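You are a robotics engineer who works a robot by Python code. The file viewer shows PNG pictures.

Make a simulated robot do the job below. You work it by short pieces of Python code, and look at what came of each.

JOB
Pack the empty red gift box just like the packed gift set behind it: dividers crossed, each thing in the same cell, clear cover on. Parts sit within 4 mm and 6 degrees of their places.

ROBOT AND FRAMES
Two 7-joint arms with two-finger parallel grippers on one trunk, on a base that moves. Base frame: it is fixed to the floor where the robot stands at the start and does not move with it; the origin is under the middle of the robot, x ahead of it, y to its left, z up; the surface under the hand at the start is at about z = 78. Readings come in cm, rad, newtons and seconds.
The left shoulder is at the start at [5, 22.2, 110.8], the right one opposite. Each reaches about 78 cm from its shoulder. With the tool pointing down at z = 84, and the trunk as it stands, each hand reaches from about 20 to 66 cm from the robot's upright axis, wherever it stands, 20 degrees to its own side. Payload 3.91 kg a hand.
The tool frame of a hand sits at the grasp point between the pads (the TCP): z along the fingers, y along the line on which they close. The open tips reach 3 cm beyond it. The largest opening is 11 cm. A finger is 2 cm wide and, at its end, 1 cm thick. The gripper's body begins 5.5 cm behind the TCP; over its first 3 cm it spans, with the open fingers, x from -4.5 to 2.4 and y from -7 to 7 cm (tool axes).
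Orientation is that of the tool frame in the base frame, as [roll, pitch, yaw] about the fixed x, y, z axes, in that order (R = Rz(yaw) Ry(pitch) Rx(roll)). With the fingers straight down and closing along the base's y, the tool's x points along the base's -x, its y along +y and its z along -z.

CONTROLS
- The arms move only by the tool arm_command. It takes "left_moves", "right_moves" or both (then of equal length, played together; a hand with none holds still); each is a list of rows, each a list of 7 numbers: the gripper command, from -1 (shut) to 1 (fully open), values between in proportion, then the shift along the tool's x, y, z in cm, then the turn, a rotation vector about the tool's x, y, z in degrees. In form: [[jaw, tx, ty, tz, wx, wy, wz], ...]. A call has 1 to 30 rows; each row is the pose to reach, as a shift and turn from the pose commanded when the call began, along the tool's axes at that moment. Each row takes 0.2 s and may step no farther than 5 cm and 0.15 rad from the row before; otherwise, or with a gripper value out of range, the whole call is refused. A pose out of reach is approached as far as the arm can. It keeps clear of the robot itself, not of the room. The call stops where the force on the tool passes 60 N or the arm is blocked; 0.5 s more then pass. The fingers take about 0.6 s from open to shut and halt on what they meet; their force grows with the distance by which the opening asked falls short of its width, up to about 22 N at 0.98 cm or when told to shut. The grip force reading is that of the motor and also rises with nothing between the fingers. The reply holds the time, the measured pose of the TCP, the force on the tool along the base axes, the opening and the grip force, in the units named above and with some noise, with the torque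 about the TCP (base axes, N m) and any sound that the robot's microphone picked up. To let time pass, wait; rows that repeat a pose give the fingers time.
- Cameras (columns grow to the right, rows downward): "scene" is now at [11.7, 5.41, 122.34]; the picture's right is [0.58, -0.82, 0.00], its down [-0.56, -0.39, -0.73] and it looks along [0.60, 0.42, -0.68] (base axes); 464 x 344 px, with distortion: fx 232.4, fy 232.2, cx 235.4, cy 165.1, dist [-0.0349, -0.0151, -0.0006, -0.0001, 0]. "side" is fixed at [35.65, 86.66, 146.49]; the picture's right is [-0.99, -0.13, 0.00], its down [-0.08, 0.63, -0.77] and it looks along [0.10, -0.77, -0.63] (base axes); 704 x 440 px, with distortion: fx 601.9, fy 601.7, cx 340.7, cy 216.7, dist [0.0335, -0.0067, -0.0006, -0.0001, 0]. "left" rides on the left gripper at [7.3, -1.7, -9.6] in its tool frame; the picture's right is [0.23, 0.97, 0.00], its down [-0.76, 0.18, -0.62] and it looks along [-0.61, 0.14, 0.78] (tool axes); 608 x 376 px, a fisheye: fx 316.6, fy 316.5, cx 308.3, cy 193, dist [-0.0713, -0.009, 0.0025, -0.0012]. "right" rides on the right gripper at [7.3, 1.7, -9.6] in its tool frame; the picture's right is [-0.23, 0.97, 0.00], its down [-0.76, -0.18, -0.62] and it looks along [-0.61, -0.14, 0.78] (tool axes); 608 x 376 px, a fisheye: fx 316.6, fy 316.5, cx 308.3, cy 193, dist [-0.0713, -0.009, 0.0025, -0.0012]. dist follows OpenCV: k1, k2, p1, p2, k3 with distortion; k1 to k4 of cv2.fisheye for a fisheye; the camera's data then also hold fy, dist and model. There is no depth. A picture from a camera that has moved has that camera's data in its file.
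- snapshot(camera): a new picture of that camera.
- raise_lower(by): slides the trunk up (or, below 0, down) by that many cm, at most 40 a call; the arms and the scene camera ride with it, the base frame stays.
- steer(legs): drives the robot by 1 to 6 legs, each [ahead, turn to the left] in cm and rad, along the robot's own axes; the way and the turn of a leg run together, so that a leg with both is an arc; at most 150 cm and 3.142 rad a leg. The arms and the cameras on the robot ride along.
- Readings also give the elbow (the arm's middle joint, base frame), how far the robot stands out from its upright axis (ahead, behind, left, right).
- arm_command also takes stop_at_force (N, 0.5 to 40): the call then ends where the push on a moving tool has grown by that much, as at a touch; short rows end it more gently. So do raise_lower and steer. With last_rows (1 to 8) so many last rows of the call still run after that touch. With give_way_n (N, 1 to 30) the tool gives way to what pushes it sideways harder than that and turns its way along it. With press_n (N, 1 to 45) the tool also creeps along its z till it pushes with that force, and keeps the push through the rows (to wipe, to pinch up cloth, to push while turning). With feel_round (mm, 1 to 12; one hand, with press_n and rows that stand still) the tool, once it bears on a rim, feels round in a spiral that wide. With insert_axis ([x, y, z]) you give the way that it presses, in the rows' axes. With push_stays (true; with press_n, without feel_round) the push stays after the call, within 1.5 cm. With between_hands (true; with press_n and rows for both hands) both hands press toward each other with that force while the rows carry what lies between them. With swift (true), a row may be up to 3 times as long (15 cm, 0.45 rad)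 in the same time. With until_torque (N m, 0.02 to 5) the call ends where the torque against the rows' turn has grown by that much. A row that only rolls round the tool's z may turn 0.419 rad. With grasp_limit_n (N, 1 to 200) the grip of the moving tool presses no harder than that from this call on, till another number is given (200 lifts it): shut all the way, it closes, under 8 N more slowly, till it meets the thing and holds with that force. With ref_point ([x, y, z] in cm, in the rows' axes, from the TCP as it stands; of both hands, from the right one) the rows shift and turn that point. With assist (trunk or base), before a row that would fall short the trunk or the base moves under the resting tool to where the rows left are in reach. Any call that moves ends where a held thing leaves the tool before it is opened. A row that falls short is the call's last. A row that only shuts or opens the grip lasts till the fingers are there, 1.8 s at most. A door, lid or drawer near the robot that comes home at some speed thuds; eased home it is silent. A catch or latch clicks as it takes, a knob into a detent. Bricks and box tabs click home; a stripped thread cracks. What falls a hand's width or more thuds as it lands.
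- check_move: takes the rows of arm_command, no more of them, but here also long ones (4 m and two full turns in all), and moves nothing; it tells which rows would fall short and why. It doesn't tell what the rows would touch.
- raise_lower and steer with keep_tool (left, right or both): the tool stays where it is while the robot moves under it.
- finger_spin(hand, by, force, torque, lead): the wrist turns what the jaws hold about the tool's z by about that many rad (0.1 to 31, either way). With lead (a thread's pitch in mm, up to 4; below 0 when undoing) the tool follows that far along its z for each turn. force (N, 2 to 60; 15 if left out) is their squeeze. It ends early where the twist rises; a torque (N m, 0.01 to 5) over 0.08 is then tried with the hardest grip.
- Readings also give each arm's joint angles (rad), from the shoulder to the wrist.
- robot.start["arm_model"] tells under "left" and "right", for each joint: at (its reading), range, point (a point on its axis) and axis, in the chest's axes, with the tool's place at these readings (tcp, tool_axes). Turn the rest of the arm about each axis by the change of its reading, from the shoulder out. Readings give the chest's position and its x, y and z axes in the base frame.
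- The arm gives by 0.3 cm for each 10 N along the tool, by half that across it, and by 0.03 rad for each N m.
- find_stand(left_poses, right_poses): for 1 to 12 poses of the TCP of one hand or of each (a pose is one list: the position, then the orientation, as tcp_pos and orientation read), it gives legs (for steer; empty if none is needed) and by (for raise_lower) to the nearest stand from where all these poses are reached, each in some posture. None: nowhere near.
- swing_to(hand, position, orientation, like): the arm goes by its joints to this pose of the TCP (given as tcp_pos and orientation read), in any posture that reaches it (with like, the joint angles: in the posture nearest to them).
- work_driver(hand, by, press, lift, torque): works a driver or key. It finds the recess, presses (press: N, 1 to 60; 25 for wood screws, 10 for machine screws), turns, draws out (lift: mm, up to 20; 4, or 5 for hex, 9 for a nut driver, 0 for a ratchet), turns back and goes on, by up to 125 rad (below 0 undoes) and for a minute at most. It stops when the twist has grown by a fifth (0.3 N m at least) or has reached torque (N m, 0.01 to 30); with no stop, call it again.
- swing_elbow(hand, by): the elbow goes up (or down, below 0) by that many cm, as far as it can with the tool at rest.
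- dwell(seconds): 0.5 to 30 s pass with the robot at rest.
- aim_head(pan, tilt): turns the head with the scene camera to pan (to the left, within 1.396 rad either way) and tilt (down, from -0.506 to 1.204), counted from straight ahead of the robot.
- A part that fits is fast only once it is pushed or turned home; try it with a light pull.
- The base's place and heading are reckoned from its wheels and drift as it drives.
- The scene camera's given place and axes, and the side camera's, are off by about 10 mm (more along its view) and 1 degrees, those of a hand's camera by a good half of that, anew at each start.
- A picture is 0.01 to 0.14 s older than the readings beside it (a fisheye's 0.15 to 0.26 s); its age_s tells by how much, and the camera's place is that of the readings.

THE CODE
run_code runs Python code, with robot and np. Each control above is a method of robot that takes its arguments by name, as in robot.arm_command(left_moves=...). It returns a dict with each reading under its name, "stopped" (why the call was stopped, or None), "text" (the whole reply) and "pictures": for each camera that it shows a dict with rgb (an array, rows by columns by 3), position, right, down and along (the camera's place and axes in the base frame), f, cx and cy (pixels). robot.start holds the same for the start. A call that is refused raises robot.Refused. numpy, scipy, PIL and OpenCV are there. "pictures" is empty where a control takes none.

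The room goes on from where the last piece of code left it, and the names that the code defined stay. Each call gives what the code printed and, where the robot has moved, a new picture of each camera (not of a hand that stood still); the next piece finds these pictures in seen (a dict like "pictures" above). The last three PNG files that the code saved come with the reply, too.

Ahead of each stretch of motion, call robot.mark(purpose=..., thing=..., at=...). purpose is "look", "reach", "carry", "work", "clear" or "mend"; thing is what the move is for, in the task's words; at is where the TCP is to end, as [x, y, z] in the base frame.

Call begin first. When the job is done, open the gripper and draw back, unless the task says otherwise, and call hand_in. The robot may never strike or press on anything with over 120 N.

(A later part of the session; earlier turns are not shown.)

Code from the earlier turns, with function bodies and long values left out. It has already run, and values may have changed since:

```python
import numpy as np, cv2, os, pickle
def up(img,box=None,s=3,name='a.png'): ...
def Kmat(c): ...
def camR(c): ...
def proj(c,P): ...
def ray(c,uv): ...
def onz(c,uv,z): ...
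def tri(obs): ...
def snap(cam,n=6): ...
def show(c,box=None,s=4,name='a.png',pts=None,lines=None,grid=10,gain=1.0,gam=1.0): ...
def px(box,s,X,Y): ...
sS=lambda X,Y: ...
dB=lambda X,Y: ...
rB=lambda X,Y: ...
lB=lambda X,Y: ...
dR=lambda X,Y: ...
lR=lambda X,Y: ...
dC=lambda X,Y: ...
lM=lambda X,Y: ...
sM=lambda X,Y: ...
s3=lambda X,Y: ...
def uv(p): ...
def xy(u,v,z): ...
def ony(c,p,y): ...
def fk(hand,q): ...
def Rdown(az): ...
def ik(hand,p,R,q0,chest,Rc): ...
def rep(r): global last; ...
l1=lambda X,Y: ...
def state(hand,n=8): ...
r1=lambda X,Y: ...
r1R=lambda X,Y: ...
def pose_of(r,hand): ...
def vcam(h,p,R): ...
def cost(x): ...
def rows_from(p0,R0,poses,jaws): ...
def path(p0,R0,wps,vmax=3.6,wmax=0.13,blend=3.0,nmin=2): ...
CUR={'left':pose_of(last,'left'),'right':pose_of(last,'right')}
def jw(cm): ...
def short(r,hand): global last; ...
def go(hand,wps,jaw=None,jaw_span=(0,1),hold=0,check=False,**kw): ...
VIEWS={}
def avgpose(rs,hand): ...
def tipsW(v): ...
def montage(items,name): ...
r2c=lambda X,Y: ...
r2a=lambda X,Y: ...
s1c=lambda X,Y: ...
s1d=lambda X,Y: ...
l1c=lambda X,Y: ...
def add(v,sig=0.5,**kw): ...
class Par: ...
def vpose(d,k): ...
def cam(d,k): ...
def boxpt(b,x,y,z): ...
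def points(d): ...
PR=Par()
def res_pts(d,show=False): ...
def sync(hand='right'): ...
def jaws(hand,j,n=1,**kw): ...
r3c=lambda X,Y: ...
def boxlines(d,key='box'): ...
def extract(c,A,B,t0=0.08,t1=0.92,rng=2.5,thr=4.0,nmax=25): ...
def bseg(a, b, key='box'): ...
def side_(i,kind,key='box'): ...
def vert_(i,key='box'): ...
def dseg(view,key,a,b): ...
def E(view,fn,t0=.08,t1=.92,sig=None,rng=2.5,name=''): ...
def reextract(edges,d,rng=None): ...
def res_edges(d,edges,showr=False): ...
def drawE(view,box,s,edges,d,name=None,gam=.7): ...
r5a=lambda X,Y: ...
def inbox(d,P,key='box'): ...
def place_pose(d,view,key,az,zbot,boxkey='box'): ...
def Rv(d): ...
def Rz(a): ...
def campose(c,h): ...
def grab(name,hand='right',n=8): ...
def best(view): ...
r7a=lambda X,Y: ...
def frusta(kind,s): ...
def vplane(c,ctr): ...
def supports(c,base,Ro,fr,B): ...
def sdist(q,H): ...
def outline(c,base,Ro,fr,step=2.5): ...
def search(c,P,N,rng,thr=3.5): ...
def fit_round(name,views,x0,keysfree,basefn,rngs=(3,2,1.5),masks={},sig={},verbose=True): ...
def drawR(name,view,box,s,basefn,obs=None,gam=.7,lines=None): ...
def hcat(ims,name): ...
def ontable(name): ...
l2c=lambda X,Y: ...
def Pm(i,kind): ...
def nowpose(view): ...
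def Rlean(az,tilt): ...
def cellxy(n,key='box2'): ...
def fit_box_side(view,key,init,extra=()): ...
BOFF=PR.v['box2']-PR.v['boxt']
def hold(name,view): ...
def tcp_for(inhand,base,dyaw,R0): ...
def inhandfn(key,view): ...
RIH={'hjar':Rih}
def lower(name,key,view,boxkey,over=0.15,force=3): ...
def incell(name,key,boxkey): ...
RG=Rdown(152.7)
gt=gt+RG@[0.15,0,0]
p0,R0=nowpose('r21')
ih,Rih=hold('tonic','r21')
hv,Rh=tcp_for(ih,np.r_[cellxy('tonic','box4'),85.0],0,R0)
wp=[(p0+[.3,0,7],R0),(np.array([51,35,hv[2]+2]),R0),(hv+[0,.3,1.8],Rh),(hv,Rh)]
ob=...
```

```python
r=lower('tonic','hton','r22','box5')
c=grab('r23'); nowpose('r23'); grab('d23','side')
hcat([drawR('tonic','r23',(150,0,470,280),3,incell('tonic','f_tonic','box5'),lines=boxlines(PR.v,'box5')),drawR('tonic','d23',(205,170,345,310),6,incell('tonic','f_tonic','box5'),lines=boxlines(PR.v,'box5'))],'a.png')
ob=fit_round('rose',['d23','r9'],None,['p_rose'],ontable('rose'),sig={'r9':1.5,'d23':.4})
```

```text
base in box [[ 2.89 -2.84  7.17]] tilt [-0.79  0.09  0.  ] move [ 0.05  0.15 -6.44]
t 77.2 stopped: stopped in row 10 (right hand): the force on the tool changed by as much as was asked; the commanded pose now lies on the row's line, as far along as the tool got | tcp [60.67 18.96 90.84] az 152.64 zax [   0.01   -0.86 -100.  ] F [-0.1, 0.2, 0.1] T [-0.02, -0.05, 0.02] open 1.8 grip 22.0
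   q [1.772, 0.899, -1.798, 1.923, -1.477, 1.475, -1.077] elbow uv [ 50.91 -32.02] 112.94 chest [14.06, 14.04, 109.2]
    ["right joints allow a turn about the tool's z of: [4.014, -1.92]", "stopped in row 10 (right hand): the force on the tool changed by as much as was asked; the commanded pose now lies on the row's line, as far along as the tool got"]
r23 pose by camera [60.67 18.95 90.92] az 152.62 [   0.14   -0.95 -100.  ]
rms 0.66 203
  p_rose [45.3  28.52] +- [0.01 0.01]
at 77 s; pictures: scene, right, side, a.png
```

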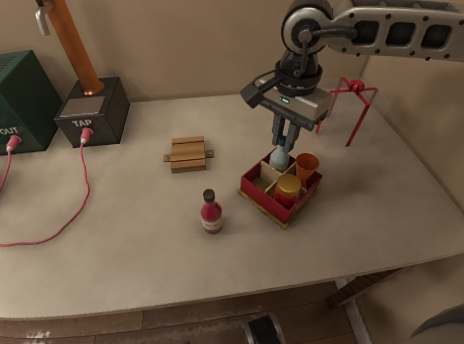

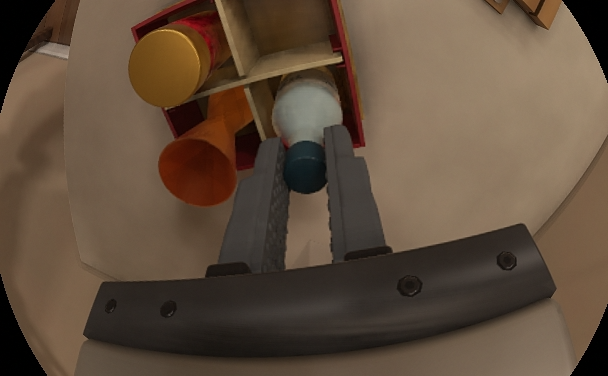

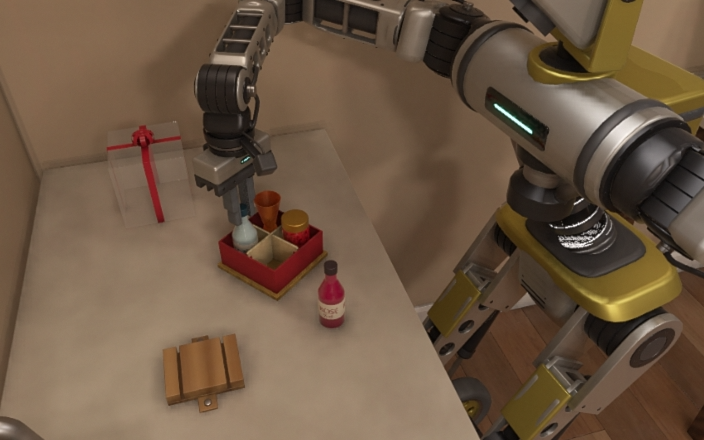

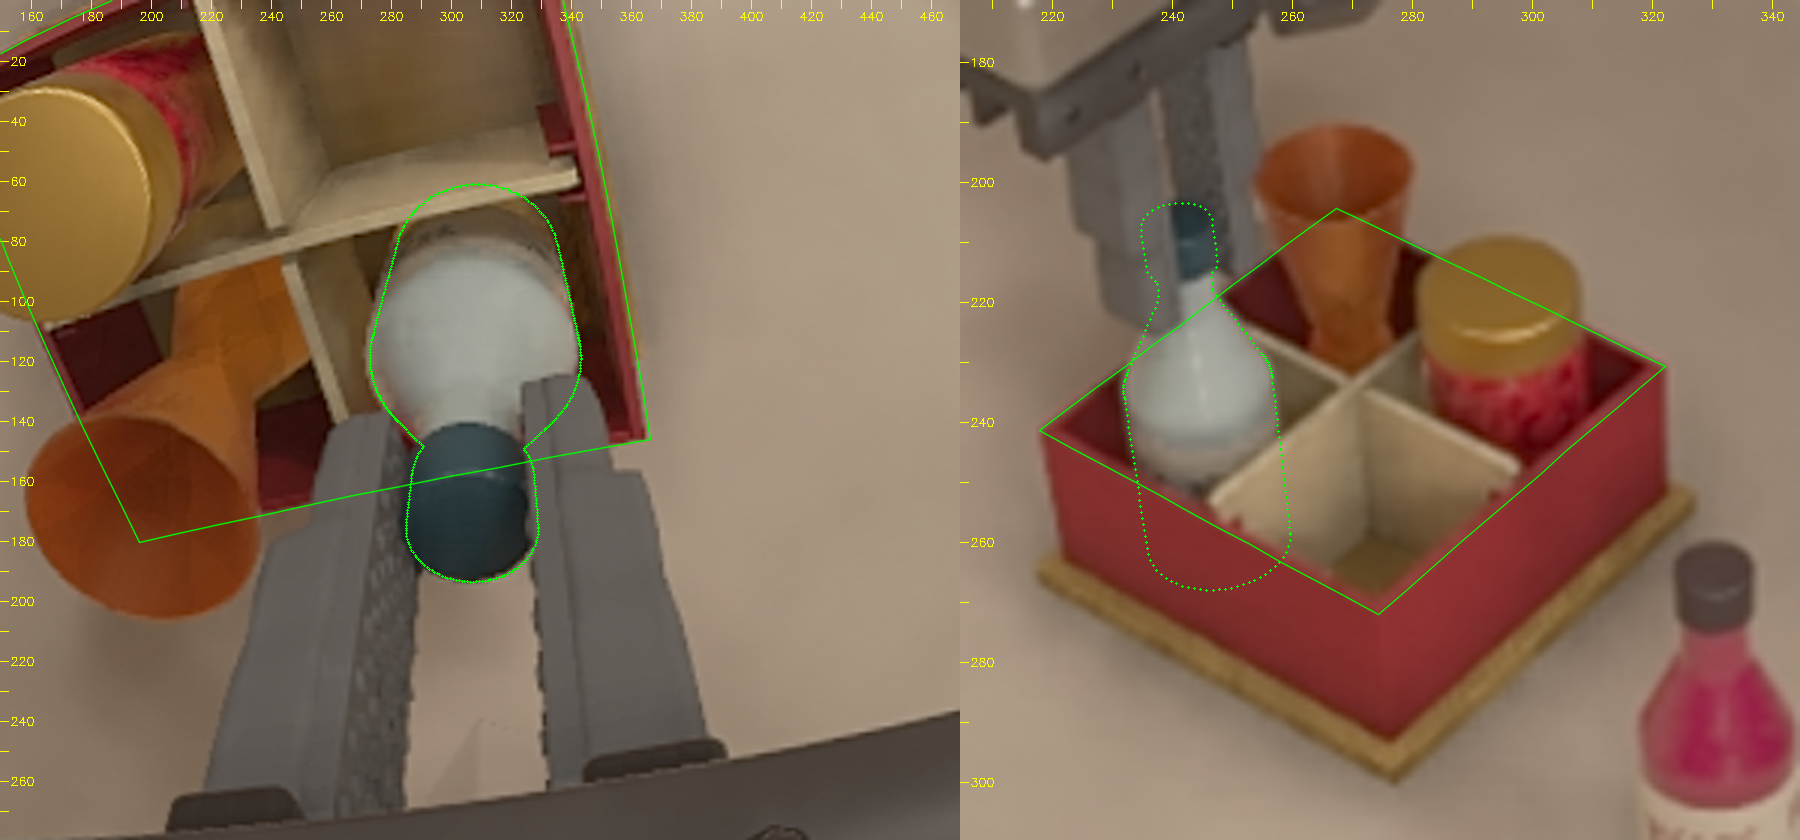

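```python
p0,R0=nowpose('r23'); CUR['right']=(p0,R0)
robot.mark(purpose='clear',thing='tonic bottle',at=[float(p0[0]),float(p0[1]),95.0])
r=jaws('right',jw(3.0),2)
gr=np.r_[PR.v['p_rose'],90.15]
robot.mark(purpose='reach',thing='rose bottle',at=[float(v) for v in gr])
r=go('right',[(p0+[0,0,5],R0),(gr+[0,0,5.5],RG),(gr+[0,0,3.2],RG)],jaw=jw(3.8),jaw_span=(.3,.8),blend=2.2,vmax=3.2)
c=grab('r24'); nowpose('r24'); grab('d24','side')
hcat([drawR('rose','r24',(200,0,410,220),4,ontable('rose')),drawR('tonic','d24',(205,180,345,310),6,incell('tonic','f_tonic','box5'),lines=boxlines(PR.v,'box5'))],'a.png')
```

```text
t 78.0 stopped: None | tcp [60.71 18.89 90.99] az 152.64 zax [   0.01   -0.86 -100.  ] F [0.5, 0.7, 0.6] T [0.03, 0.02, -0.02] open 2.97 grip 0.0
   q [1.772, 0.902, -1.796, 1.925, -1.477, 1.475, -1.077] elbow uv [ 50.91 -32.02] 112.94 chest [14.06, 14.04, 109.21]
    ["right joints allow a turn about the tool's z of: [4.014, -1.92]"]
t 80.3 stopped: None | tcp [45.31 28.58 93.48] az 152.64 zax [  -0.03   -0.28 -100.  ] F [0.1, -0.1, 0.1] T [-0.01, -0.01, 0.0] open 3.79 grip 0.0
   q [1.82, 0.454, -1.709, 2.044, -1.381, 1.449, -0.518] elbow uv [ 55.92 -19.91] 115.37 chest [14.25, 13.99, 108.9]
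    ["right joints allow a turn about the tool's z of: [4.189, -2.443]"]
r24 pose by camera [45.31 28.56 93.43] az 152.72 [  -0.02   -0.05 -100.  ]
at 80 s; pictures: scene, right, side, a.png
```

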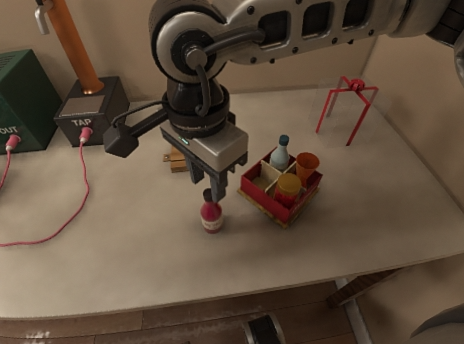

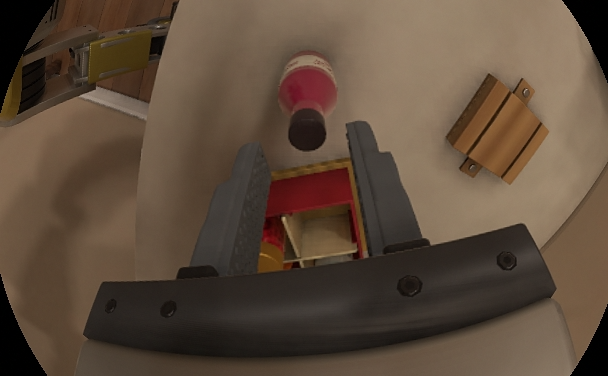

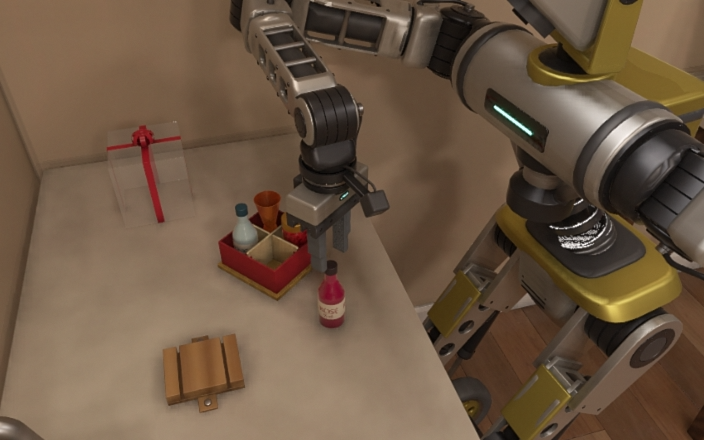

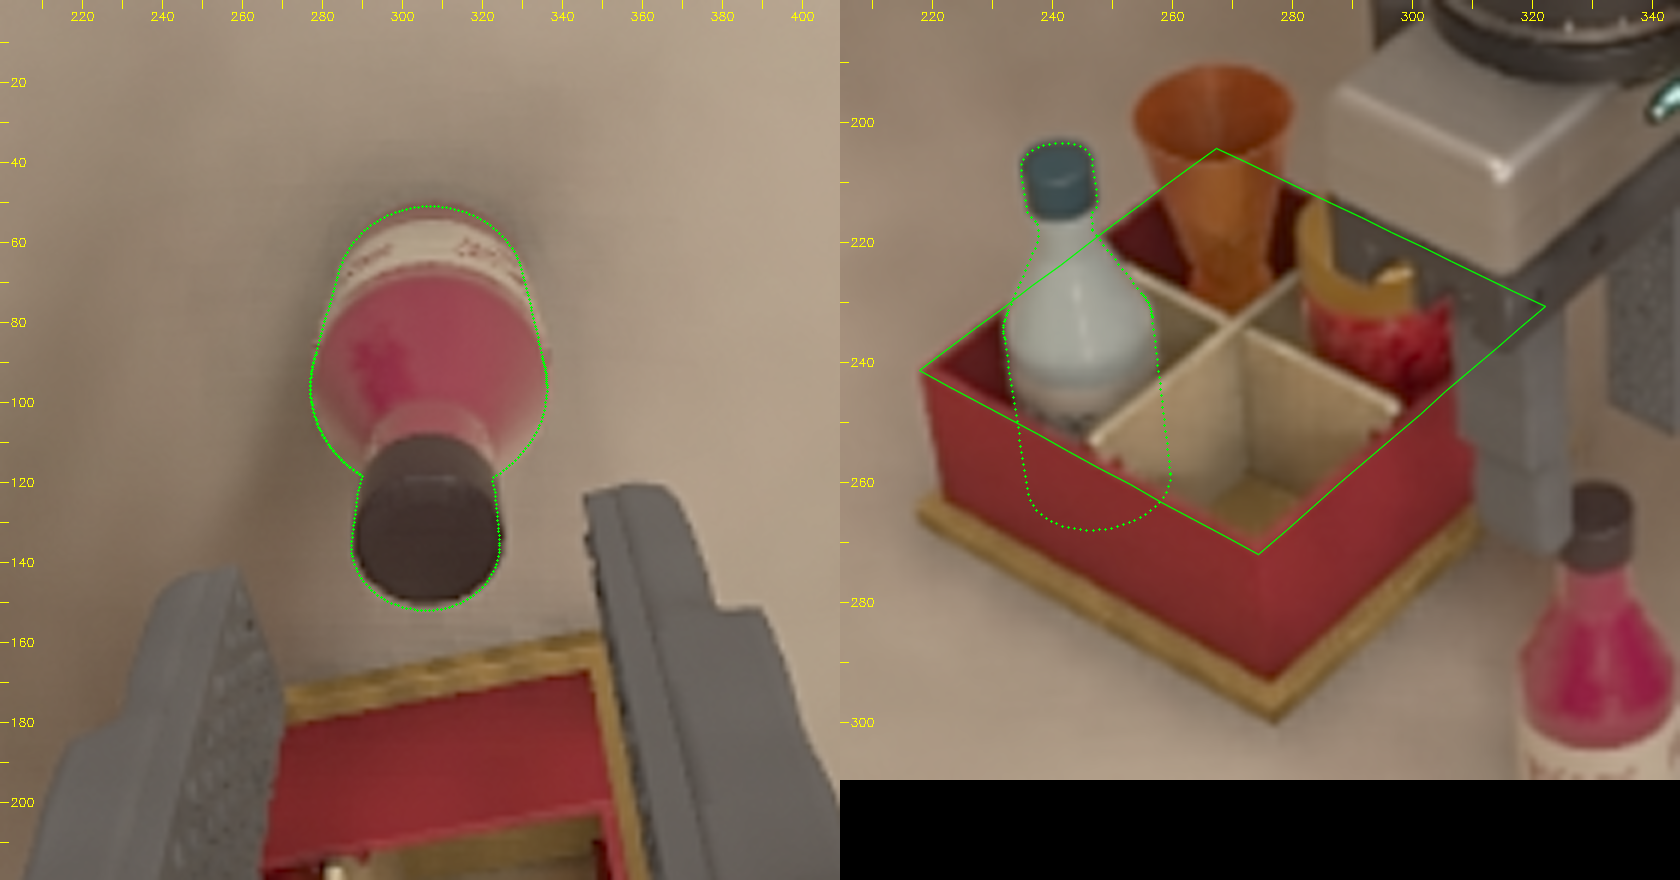

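```python
p0,R0=nowpose('r24'); CUR['right']=(p0,R0)
gr=gr+RG@[0.05,0,0]
r=go('right',[(gr,RG)],jaw=jw(3.0),vmax=1.6)
r=jaws('right',-1)
c=grab('r25'); nowpose('r25')
assert 1.5<last['right_opening']<2.1
p0,R0=nowpose('r25'); CUR['right']=(p0,R0)
ih,Rih=hold('rose','r25'); print(ih)
RIH['hros']=Rih; PR.add('hros',np.r_[ih,0,0,0],[.3,.3,.15,3,3,.01])
hv,Rh=tcp_for(ih,np.r_[cellxy('rose','box5'),85.0],0,R0)
wp=[(p0+[0,0,8.6],R0),(hv+[0,0,1.8],Rh),(hv,Rh)]
robot.mark(purpose='carry',thing='rose bottle',at=[float(hv[0]),float(hv[1]),float(hv[2]-6.3)])
r=go('right',wp,blend=3.5,vmax=2.8)
c=grab('r26'); nowpose('r26'); grab('d26','side')
fit_box_side('d26','box6','box5'); PR.v['box6']=PR.v['box6']+BOFF
ob=fit_round('rose',['r26','d26'],None,['hros'],inhandfn('hros','r26'),sig={'r26':1.2,'d26':.4},masks={'r26':lambda P:(P[:,1]<120)|((P[:,1]>180)&(abs(P[:,0]-306)<15))})
print(inbox(PR.v,inhandfn('hros','r26')(PR.v,0)[0],'box6'))
hcat([drawR('rose','r26',(170,0,420,220),4,inhandfn('hros','r26'),ob,lines=boxlines(PR.v,'box6')),drawR('rose','d26',(205,140,345,310),5,inhandfn('hros','r26'),ob,lines=boxlines(PR.v,'box6'))],'a.png')
```

```text
t 81.4 stopped: None | tcp [45.41 28.62 90.08] az 152.46 zax [  -0.12   -0.45 -100.  ] F [-0.5, 0.4, -0.1] T [0.02, 0.02, -0.01] open 3.01 grip 0.2
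   q [1.773, 0.443, -1.778, 2.049, -1.457, 1.384, -0.504] elbow uv [ 56.03 -19.47] 114.12 chest [14.24, 13.99, 108.93]
    ["right joints allow a turn about the tool's z of: [3.491, -2.443]"]
t 82.0 stopped: None | tcp [45.4  28.63 90.09] az 152.58 zax [   0.06   -0.1  -100.  ] F [0.3, 0.4, 0.6] T [0.05, -0.05, -0.03] open 1.76 grip 22.0
   q [1.773, 0.443, -1.778, 2.049, -1.459, 1.384, -0.504] elbow uv [ 56.03 -19.47] 114.12 chest [14.24, 13.99, 108.93]
    ["right joints allow a turn about the tool's z of: [3.491, -2.443]"]
r25 pose by camera [45.5  28.59 90.  ] az 152.58 [   0.01   -0.17 -100.  ]
[ 0.1  -0.14 12.13]
t 84.3 stopped: None | tcp [55.78 21.56 97.06] az 152.58 zax [  -0.03   -0.28 -100.  ] F [0.8, 0.8, -1.1] T [-0.01, 0.01, -0.04] open 1.76 grip 21.5
   q [1.862, 0.808, -1.679, 1.997, -1.344, 1.587, -0.902] elbow uv [ 51.68 -29.58] 115.4 chest [14.23, 13.87, 109.27]
    ["right joints allow a turn about the tool's z of: [4.189, -2.094]"]
r26 pose by camera [55.96 21.55 97.12] az 152.65 [  -0.17   -0.34 -100.  ]
box6 [56.91 17.65 62.77] +- [0.02 0.02 0.3 ]
rms 0.93 156
  hros [ 0.14  0.01 11.88  0.12 -0.42  0.  ] +- [0.02 0.02 0.04 0.19 0.18 0.01]
[[2.97 2.85 7.29]]
at 84 s; pictures: scene, right, side, a.png
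```

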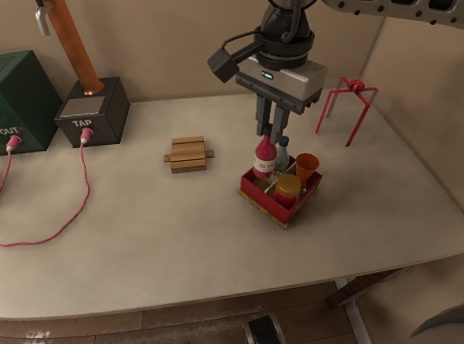

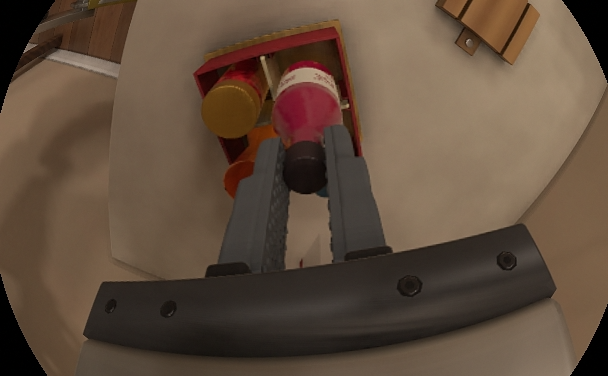

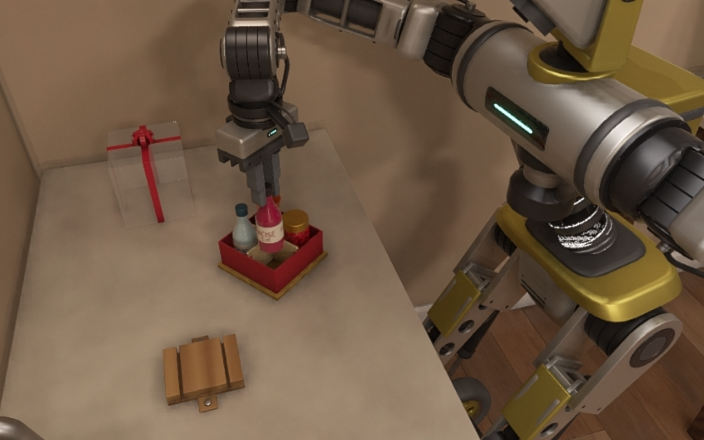

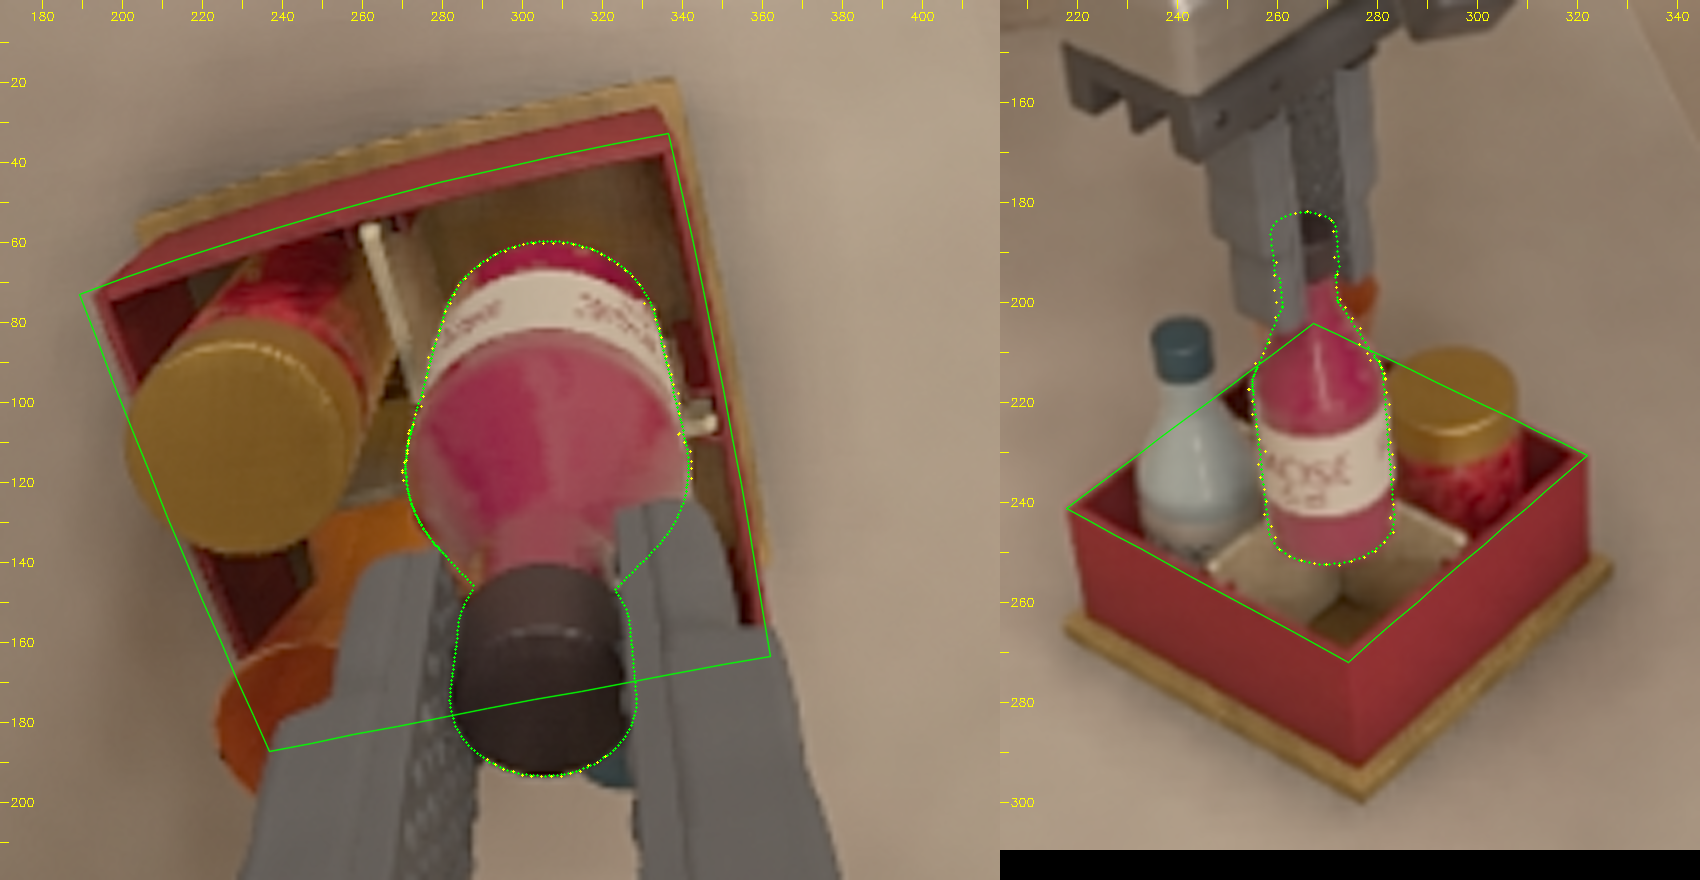

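```python
L=[]
def e_(v,fn,a,b,rng=4): L.append(dict(v=v,fn=fn,t0=a,t1=b,sig=.4,rng=rng,name=''))
e_('r26',side_(0,'o','box6'),.03,.17); e_('r26',side_(0,'o','box6'),.6,.75); e_('r26',side_(3,'w','box6'),.1,.9,3); e_('r26',side_(3,'pb','box6'),.1,.9,3); e_('r26',side_(2,'o','box6'),.5,.95,3.5)
PR.add('e_r26',np.zeros(6),[.15]*3+[.08]*3)
for _ in range(2):
    reextract(L,PR.v); PR.solve(lambda d:res_edges(d,L),keys=['e_r26'])
ob=fit_round('rose',['r26','d26'],None,['hros'],inhandfn('hros','r26'),sig={'r26':1.2,'d26':.4},masks={'r26':lambda P:(P[:,1]<120)|((P[:,1]>180)&(abs(P[:,0]-306)<15))})
bx=inbox(PR.v,inhandfn('hros','r26')(PR.v,0)[0],'box6')[0]; print(bx)
assert np.abs(bx[:2]-2.88).max()<.3
r=lower('rose','hros','r26','box6')
c=grab('r27'); nowpose('r27'); grab('d27','side'); grab('s27','scene')
hcat([drawR('rose','r27',(150,0,470,280),3,incell('rose','f_rose','box6'),lines=boxlines(PR.v,'box6')),drawR('rose','d27',(205,170,345,310),6,incell('rose','f_rose','box6'),lines=boxlines(PR.v,'box6'))],'a.png')
montage([dict(c=VIEWS['d27']['c'],box=(95,110,215,240),s=7,gain=1.3),dict(c=VIEWS['s1']['c'],box=(300,70,390,165),s=9,gain=1.3)],'b.png')
```

```text
rms 1.77 97
  e_r26 [-0.14  0.19  0.77  0.01  0.03 -0.01] +- [0.03 0.02 0.03 0.08 0.08 0.07]
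rms 1.8 97
  e_r26 [-0.14  0.2   0.79  0.01  0.03  0.01] +- [0.03 0.02 0.03 0.08 0.08 0.07]
rms 1.15 133
  hros [ 0.08 -0.01 12.15  0.17  0.46  0.  ] +- [0.02 0.02 0.06 0.24 0.25 0.01]
[3.07 3.01 7.81]
base in box [[3.07 3.01 7.81]] tilt [ 0.03 -0.59  0.  ] move [-0.1  -0.24 -7.08]
t 87.8 stopped: stopped in row 10 (right hand): the force on the tool changed by as much as was asked; the commanded pose now lies on the row's line, as far along as the tool got | tcp [55.56 21.35 90.82] az 152.64 zax [   0.61   -0.13 -100.  ] F [0.4, -0.5, 1.4] T [-0.01, 0.02, -0.01] open 1.76 grip 22.3
   q [1.751, 0.819, -1.766, 2.042, -1.497, 1.461, -0.873] elbow uv [ 52.33 -29.87] 112.92 chest [14.12, 13.94, 109.32]
    ["right joints allow a turn about the tool's z of: [3.84, -2.094]", "stopped in row 10 (right hand): the force on the tool changed by as much as was asked; the commanded pose now lies on the row's line, as far along as the tool got"]
r27 pose by camera [55.66 21.28 90.81] az 152.61 [   0.78   -0.11 -100.  ]
at 88 s; pictures: scene, right, side, a.png, b.png
```

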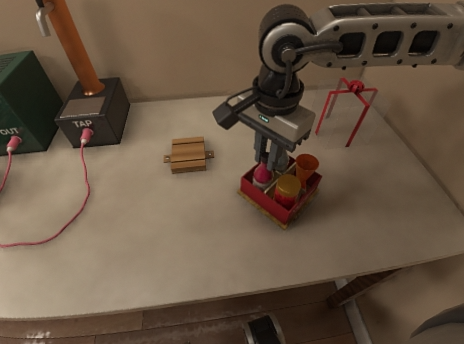

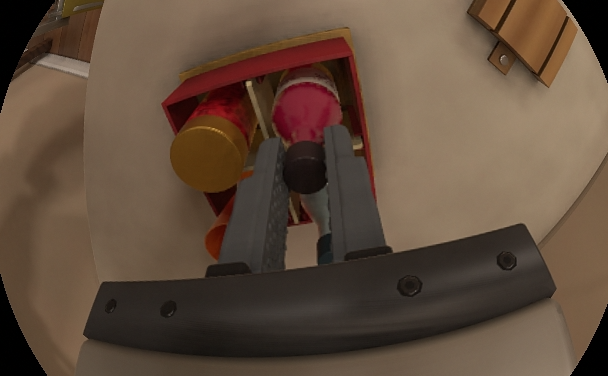

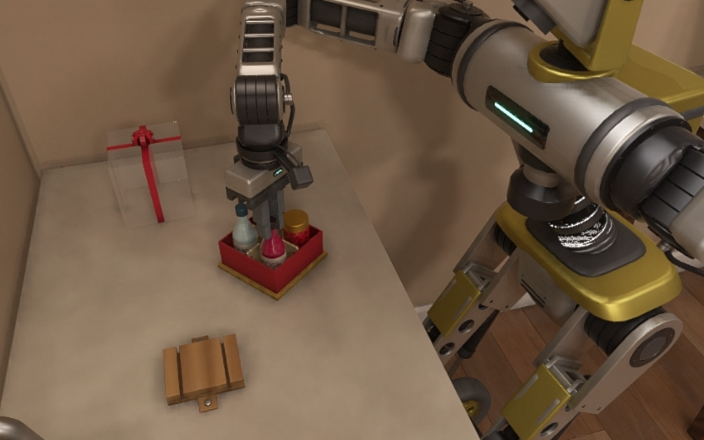

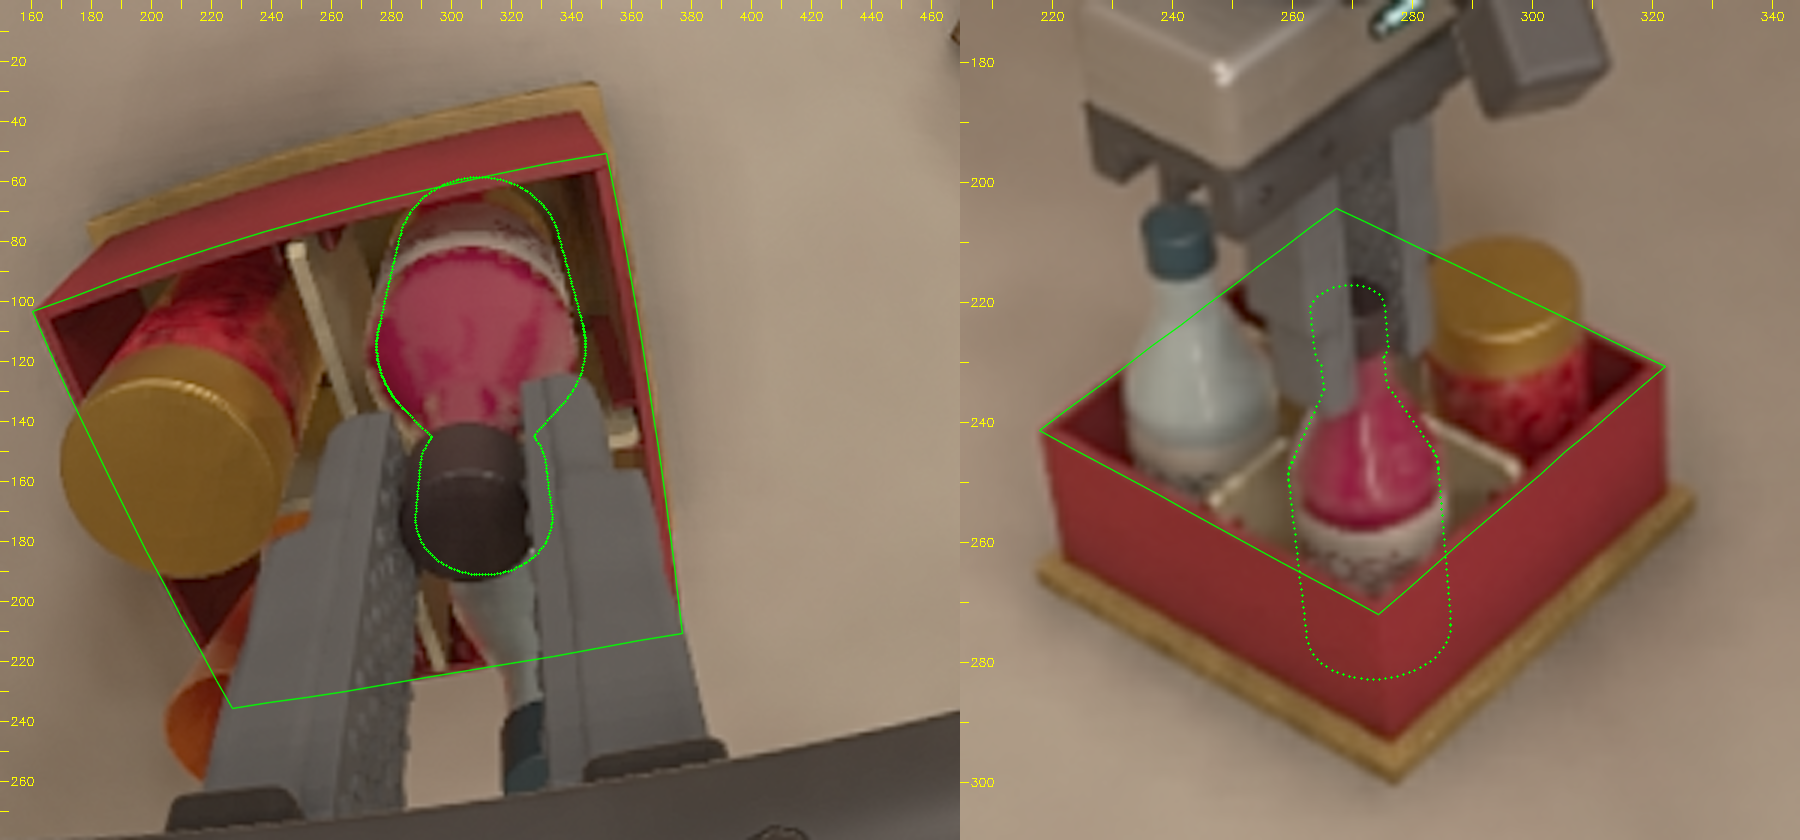

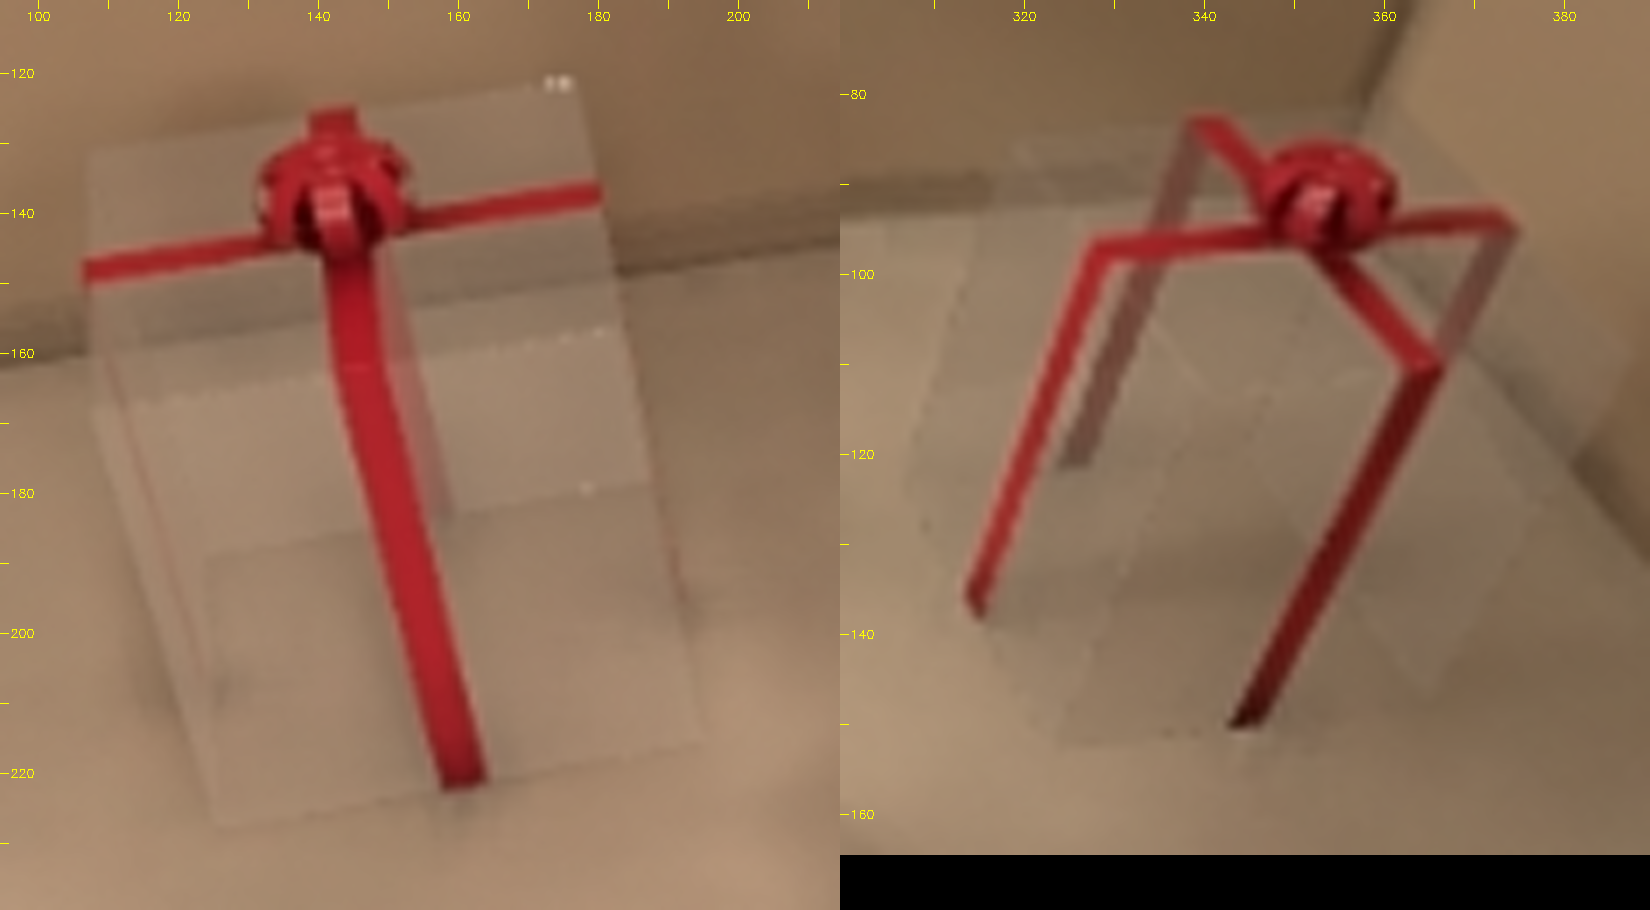

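```python
fit_box_side('d27','box7','box6'); PR.v['box7']=PR.v['box7']+BOFF
L=[]
e_('r27',side_(0,'o','box7'),.03,.17,2.5); e_('r27',side_(3,'w','box7'),.1,.9,2.5); e_('r27',side_(3,'i','box7'),.15,.45,2.5); e_('r27',side_(2,'o','box7'),.3,.95,2.5); e_('r27',side_(1,'o','box7'),.43,.56,2.5)
for _ in range(2):
    reextract(L,PR.v); PR.solve(lambda d:res_edges(d,L),keys=['e_r27'],verbose=_==1)
_=res_edges(PR.v,L,True)
PR.add('f_rose',[2.7,2.88,0.05,0,0],[1,1,.08,.7,.7])
ob=fit_round('rose',['r27','d27'],None,['f_rose'],incell('rose','f_rose','box7'),sig={'r27':1.0,'d27':.4},masks={'r27':lambda P:((P[:,1]<120)&(P[:,1]>72))|((P[:,1]>180)&(abs(P[:,0]-306)<15)),'d27':lambda P:(P[:,1]<262)&((P[:,1]>240)|(P[:,0]>270))})
hcat([drawR('rose','r27',(200,20,420,240),4,incell('rose','f_rose','box7'),ob,lines=boxlines(PR.v,'box7')),drawR('rose','d27',(205,170,345,310),6,incell('rose','f_rose','box7'),ob,lines=boxlines(PR.v,'box7'))],'a.png')
```

```text
box7 [56.91 17.65 62.75] +- [0.02 0.02 0.3 ]
rms 0.36 102
  e_r27 [ 0.02 -0.04 -0.04  0.02  0.05 -0.02] +- [0.01 0.01 0.02 0.08 0.07 0.07]
r27  11 mean -0.02 sd 0.10
r27  25 mean -0.03 sd 0.13
r27  25 mean 0.06 sd 0.13
r27  25 mean -0.01 sd 0.28
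r27  10 mean 0.06 sd 0.20
rms 1.1 90
  f_rose [2.67 2.98 0.15 0.15 0.41] +- [0.02 0.05 0.06 0.32 0.32]
at 88 s; pictures: a.png
```

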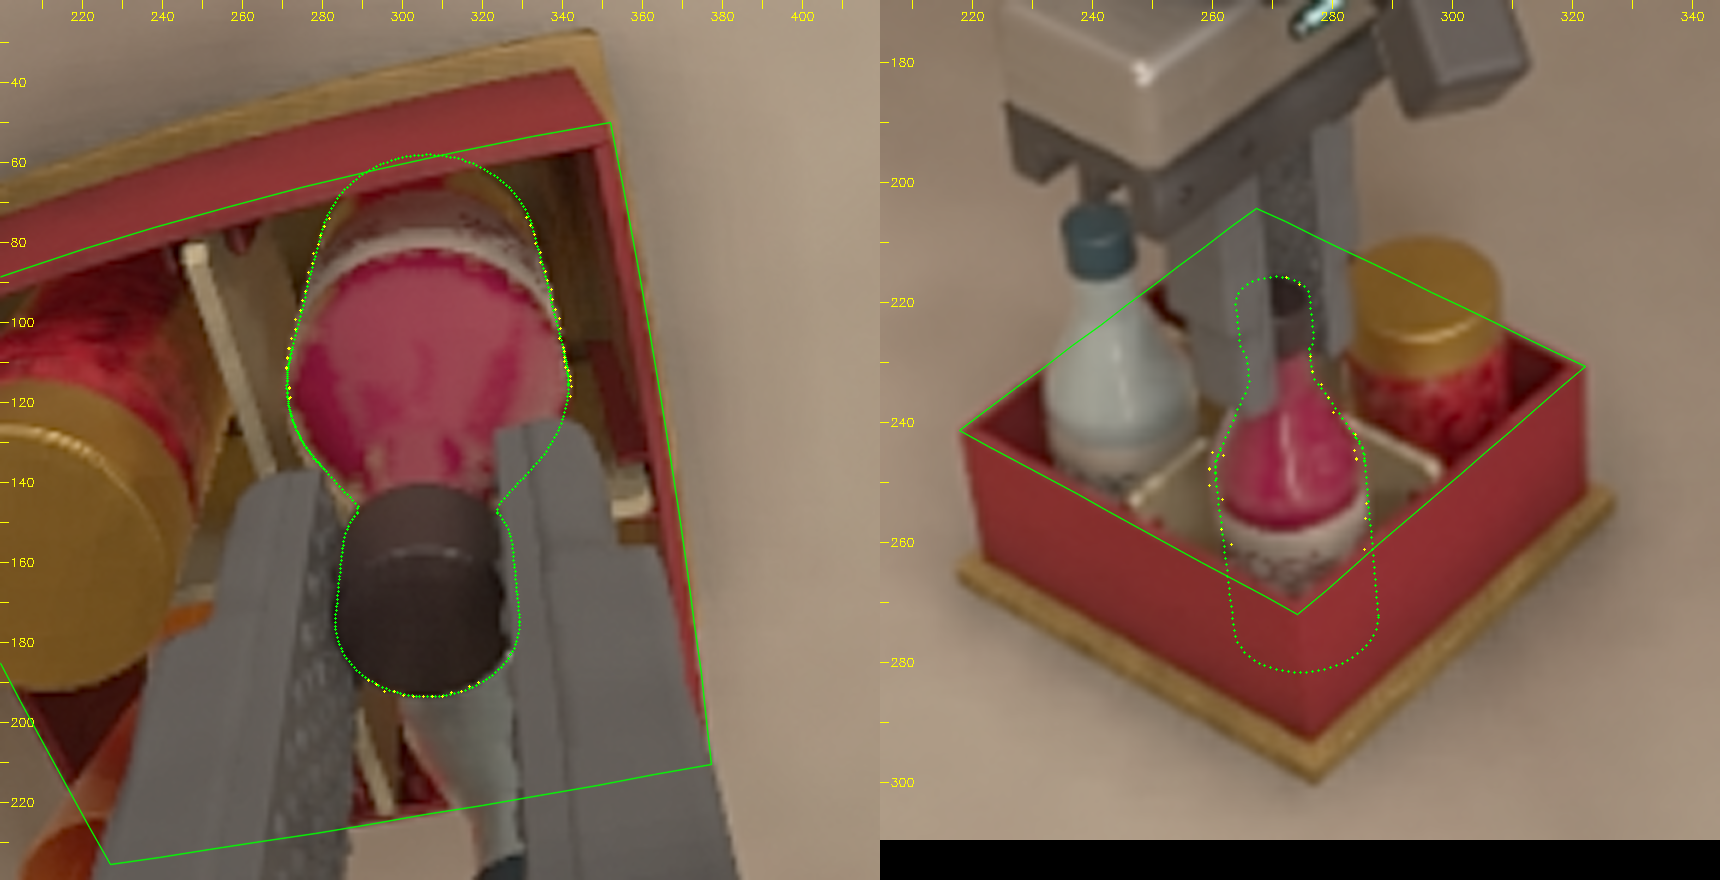

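```python
p0,R0=nowpose('r27'); CUR['right']=(p0,R0)
dl=Rz(PR.v['box7'][2])@np.array([.2,-.07,0])
robot.mark(purpose='carry',thing='rose bottle',at=[float(v) for v in p0+dl])
rows=rows_from(p0,R0,[(p0+dl*.3+[0,0,.18],R0),(p0+dl+[0,0,.18],R0),(p0+dl+[0,0,0.0],R0)],[-1]*3)
r=robot.arm_command(right_moves=rows); short(r,'right')
c=grab('r28'); nowpose('r28'); grab('d28','side')
fit_box_side('d28','box8','box7'); PR.v['box8']=PR.v['box8']+BOFF
L=[]
e_('r28',side_(0,'o','box8'),.03,.17,2.5); e_('r28',side_(3,'w','box8'),.1,.9,2.5); e_('r28',side_(3,'i','box8'),.15,.45,2.5); e_('r28',side_(2,'o','box8'),.3,.95,2.5); e_('r28',side_(1,'o','box8'),.43,.56,2.5)
for _ in range(2):
    reextract(L,PR.v); PR.solve(lambda d:res_edges(d,L),keys=['e_r28'],verbose=_==1)
PR.add('f_rose',[2.88,2.88,0.08,0,0],[1,1,.08,.7,.7])
ob=fit_round('rose',['r28','d28'],None,['f_rose'],incell('rose','f_rose','box8'),sig={'r28':1.0,'d28':.4},masks={'r28':lambda P:((P[:,1]<120)&(P[:,1]>72))|((P[:,1]>180)&(abs(P[:,0]-306)<15)),'d28':lambda P:(P[:,1]<262)&((P[:,1]>240)|(P[:,0]>270))})
# cover: ribbon ends
dK=lambda X,Y:px((95,110,215,240),7,X,Y); sK=lambda X,Y:px((300,70,390,165),9,X-840,Y)
CP=[('d27',(0,1,1),dK(358,367)),('d27',(0,1,0),dK(465,789)),('d27',(0,-1,1),dK(332,108)),('d27',(1,0,1),dK(82,272)),('d27',(-1,0,1),dK(602,194)),('d27',(1,1,0),dK(216,829)),('d27',(-1,1,0),dK(704,742)),('d27',(1,-1,1),dK(88,152)),('d27',(-1,-1,1),dK(575,76)),('d27',(0,-1,0),dK(435,520)),
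    ('s1',(0,1,1),sK(1100,248)),('s1',(0,1,0),sK(974,610)),('s1',(-1,0,1),sK(1427,371)),('s1',(-1,0,0),sK(1243,728)),('s1',(1,0,1),sK(1203,118)),('s1',(1,0,0),sK(1070,467)),('s1',(0,-1,1),sK(1510,220))]
PR.add('cov',[81,4,23]); PR.add('cdim',[12.3,12.5],[.5,1])
def covpt(d,s,key='cov'): return boxpt(d[key],s[0]*d['cdim'][0]/2,s[1]*d['cdim'][0]/2,d['z0'][0]+s[2]*d['cdim'][1])
def res_cov(d): return np.concatenate([(proj(cam(d,v),covpt(d,s))[0]-p)/(.5 if v[0]=='d' else 1.) for v,s,p in CP])
PR.solve(res_cov,keys=['cov','cdim']); print(res_cov(PR.v).reshape(-1,2).T, uv(PR.v['cov'][:2]))
show(VIEWS['r1']['c'],(35,135,135,245),9,'a.png',gam=.7)
montage([dict(c=VIEWS['d27']['c'],box=(125,120,160,155),s=20,gam=.7),dict(c=VIEWS['l2']['c'],box=(250,170,300,212),s=16,gam=.8)],'b.png')
```

```text
t 88.7 stopped: None | tcp [55.77 21.46 90.89] az 152.64 zax [   0.61   -0.13 -100.  ] F [0.7, 0.8, -1.1] T [-0.01, 0.01, -0.03] open 1.76 grip 21.9
   q [1.749, 0.815, -1.765, 2.033, -1.496, 1.463, -0.878] elbow uv [ 52.32 -29.77] 112.56 chest [14.13, 13.94, 109.33]
    ["right joints allow a turn about the tool's z of: [3.84, -2.094]"]
r28 pose by camera [55.91 21.37 90.74] az 152.83 [   0.53   -0.03 -100.  ]
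box8 [56.91 17.65 62.75] +- [0.02 0.02 0.3 ]
rms 0.49 101
  e_r28 [-0.06  0.04  0.09  0.01  0.02 -0.06] +- [0.01 0.01 0.02 0.08 0.06 0.07]
rms 1.44 99
  f_rose [ 2.89  2.92  0.5  -0.49 -0.48] +- [0.02 0.05 0.07 0.36 0.33]
rms 0.78 36
  cov [81.74  5.33 25.77] +- [0.05 0.07 0.28]
  cdim [12.18 12.85] +- [0.07 0.06]
[[ 0.65 -0.2   0.67  1.35 -0.8  -0.27  0.71 -0.86  0.47 -0.66 -0.49 -1.03 -1.14 -1.35 -0.18 -0.44 -1.09]
 [-0.36 -1.21  0.77 -0.17  0.31  0.24 -0.32 -1.71  0.06 -1.23  0.22 -1.09  0.18 -0.96 -0.61 -1.07 -0.14]] [ 77.32 -27.03]
at 89 s; pictures: scene, side, a.png, b.png
```

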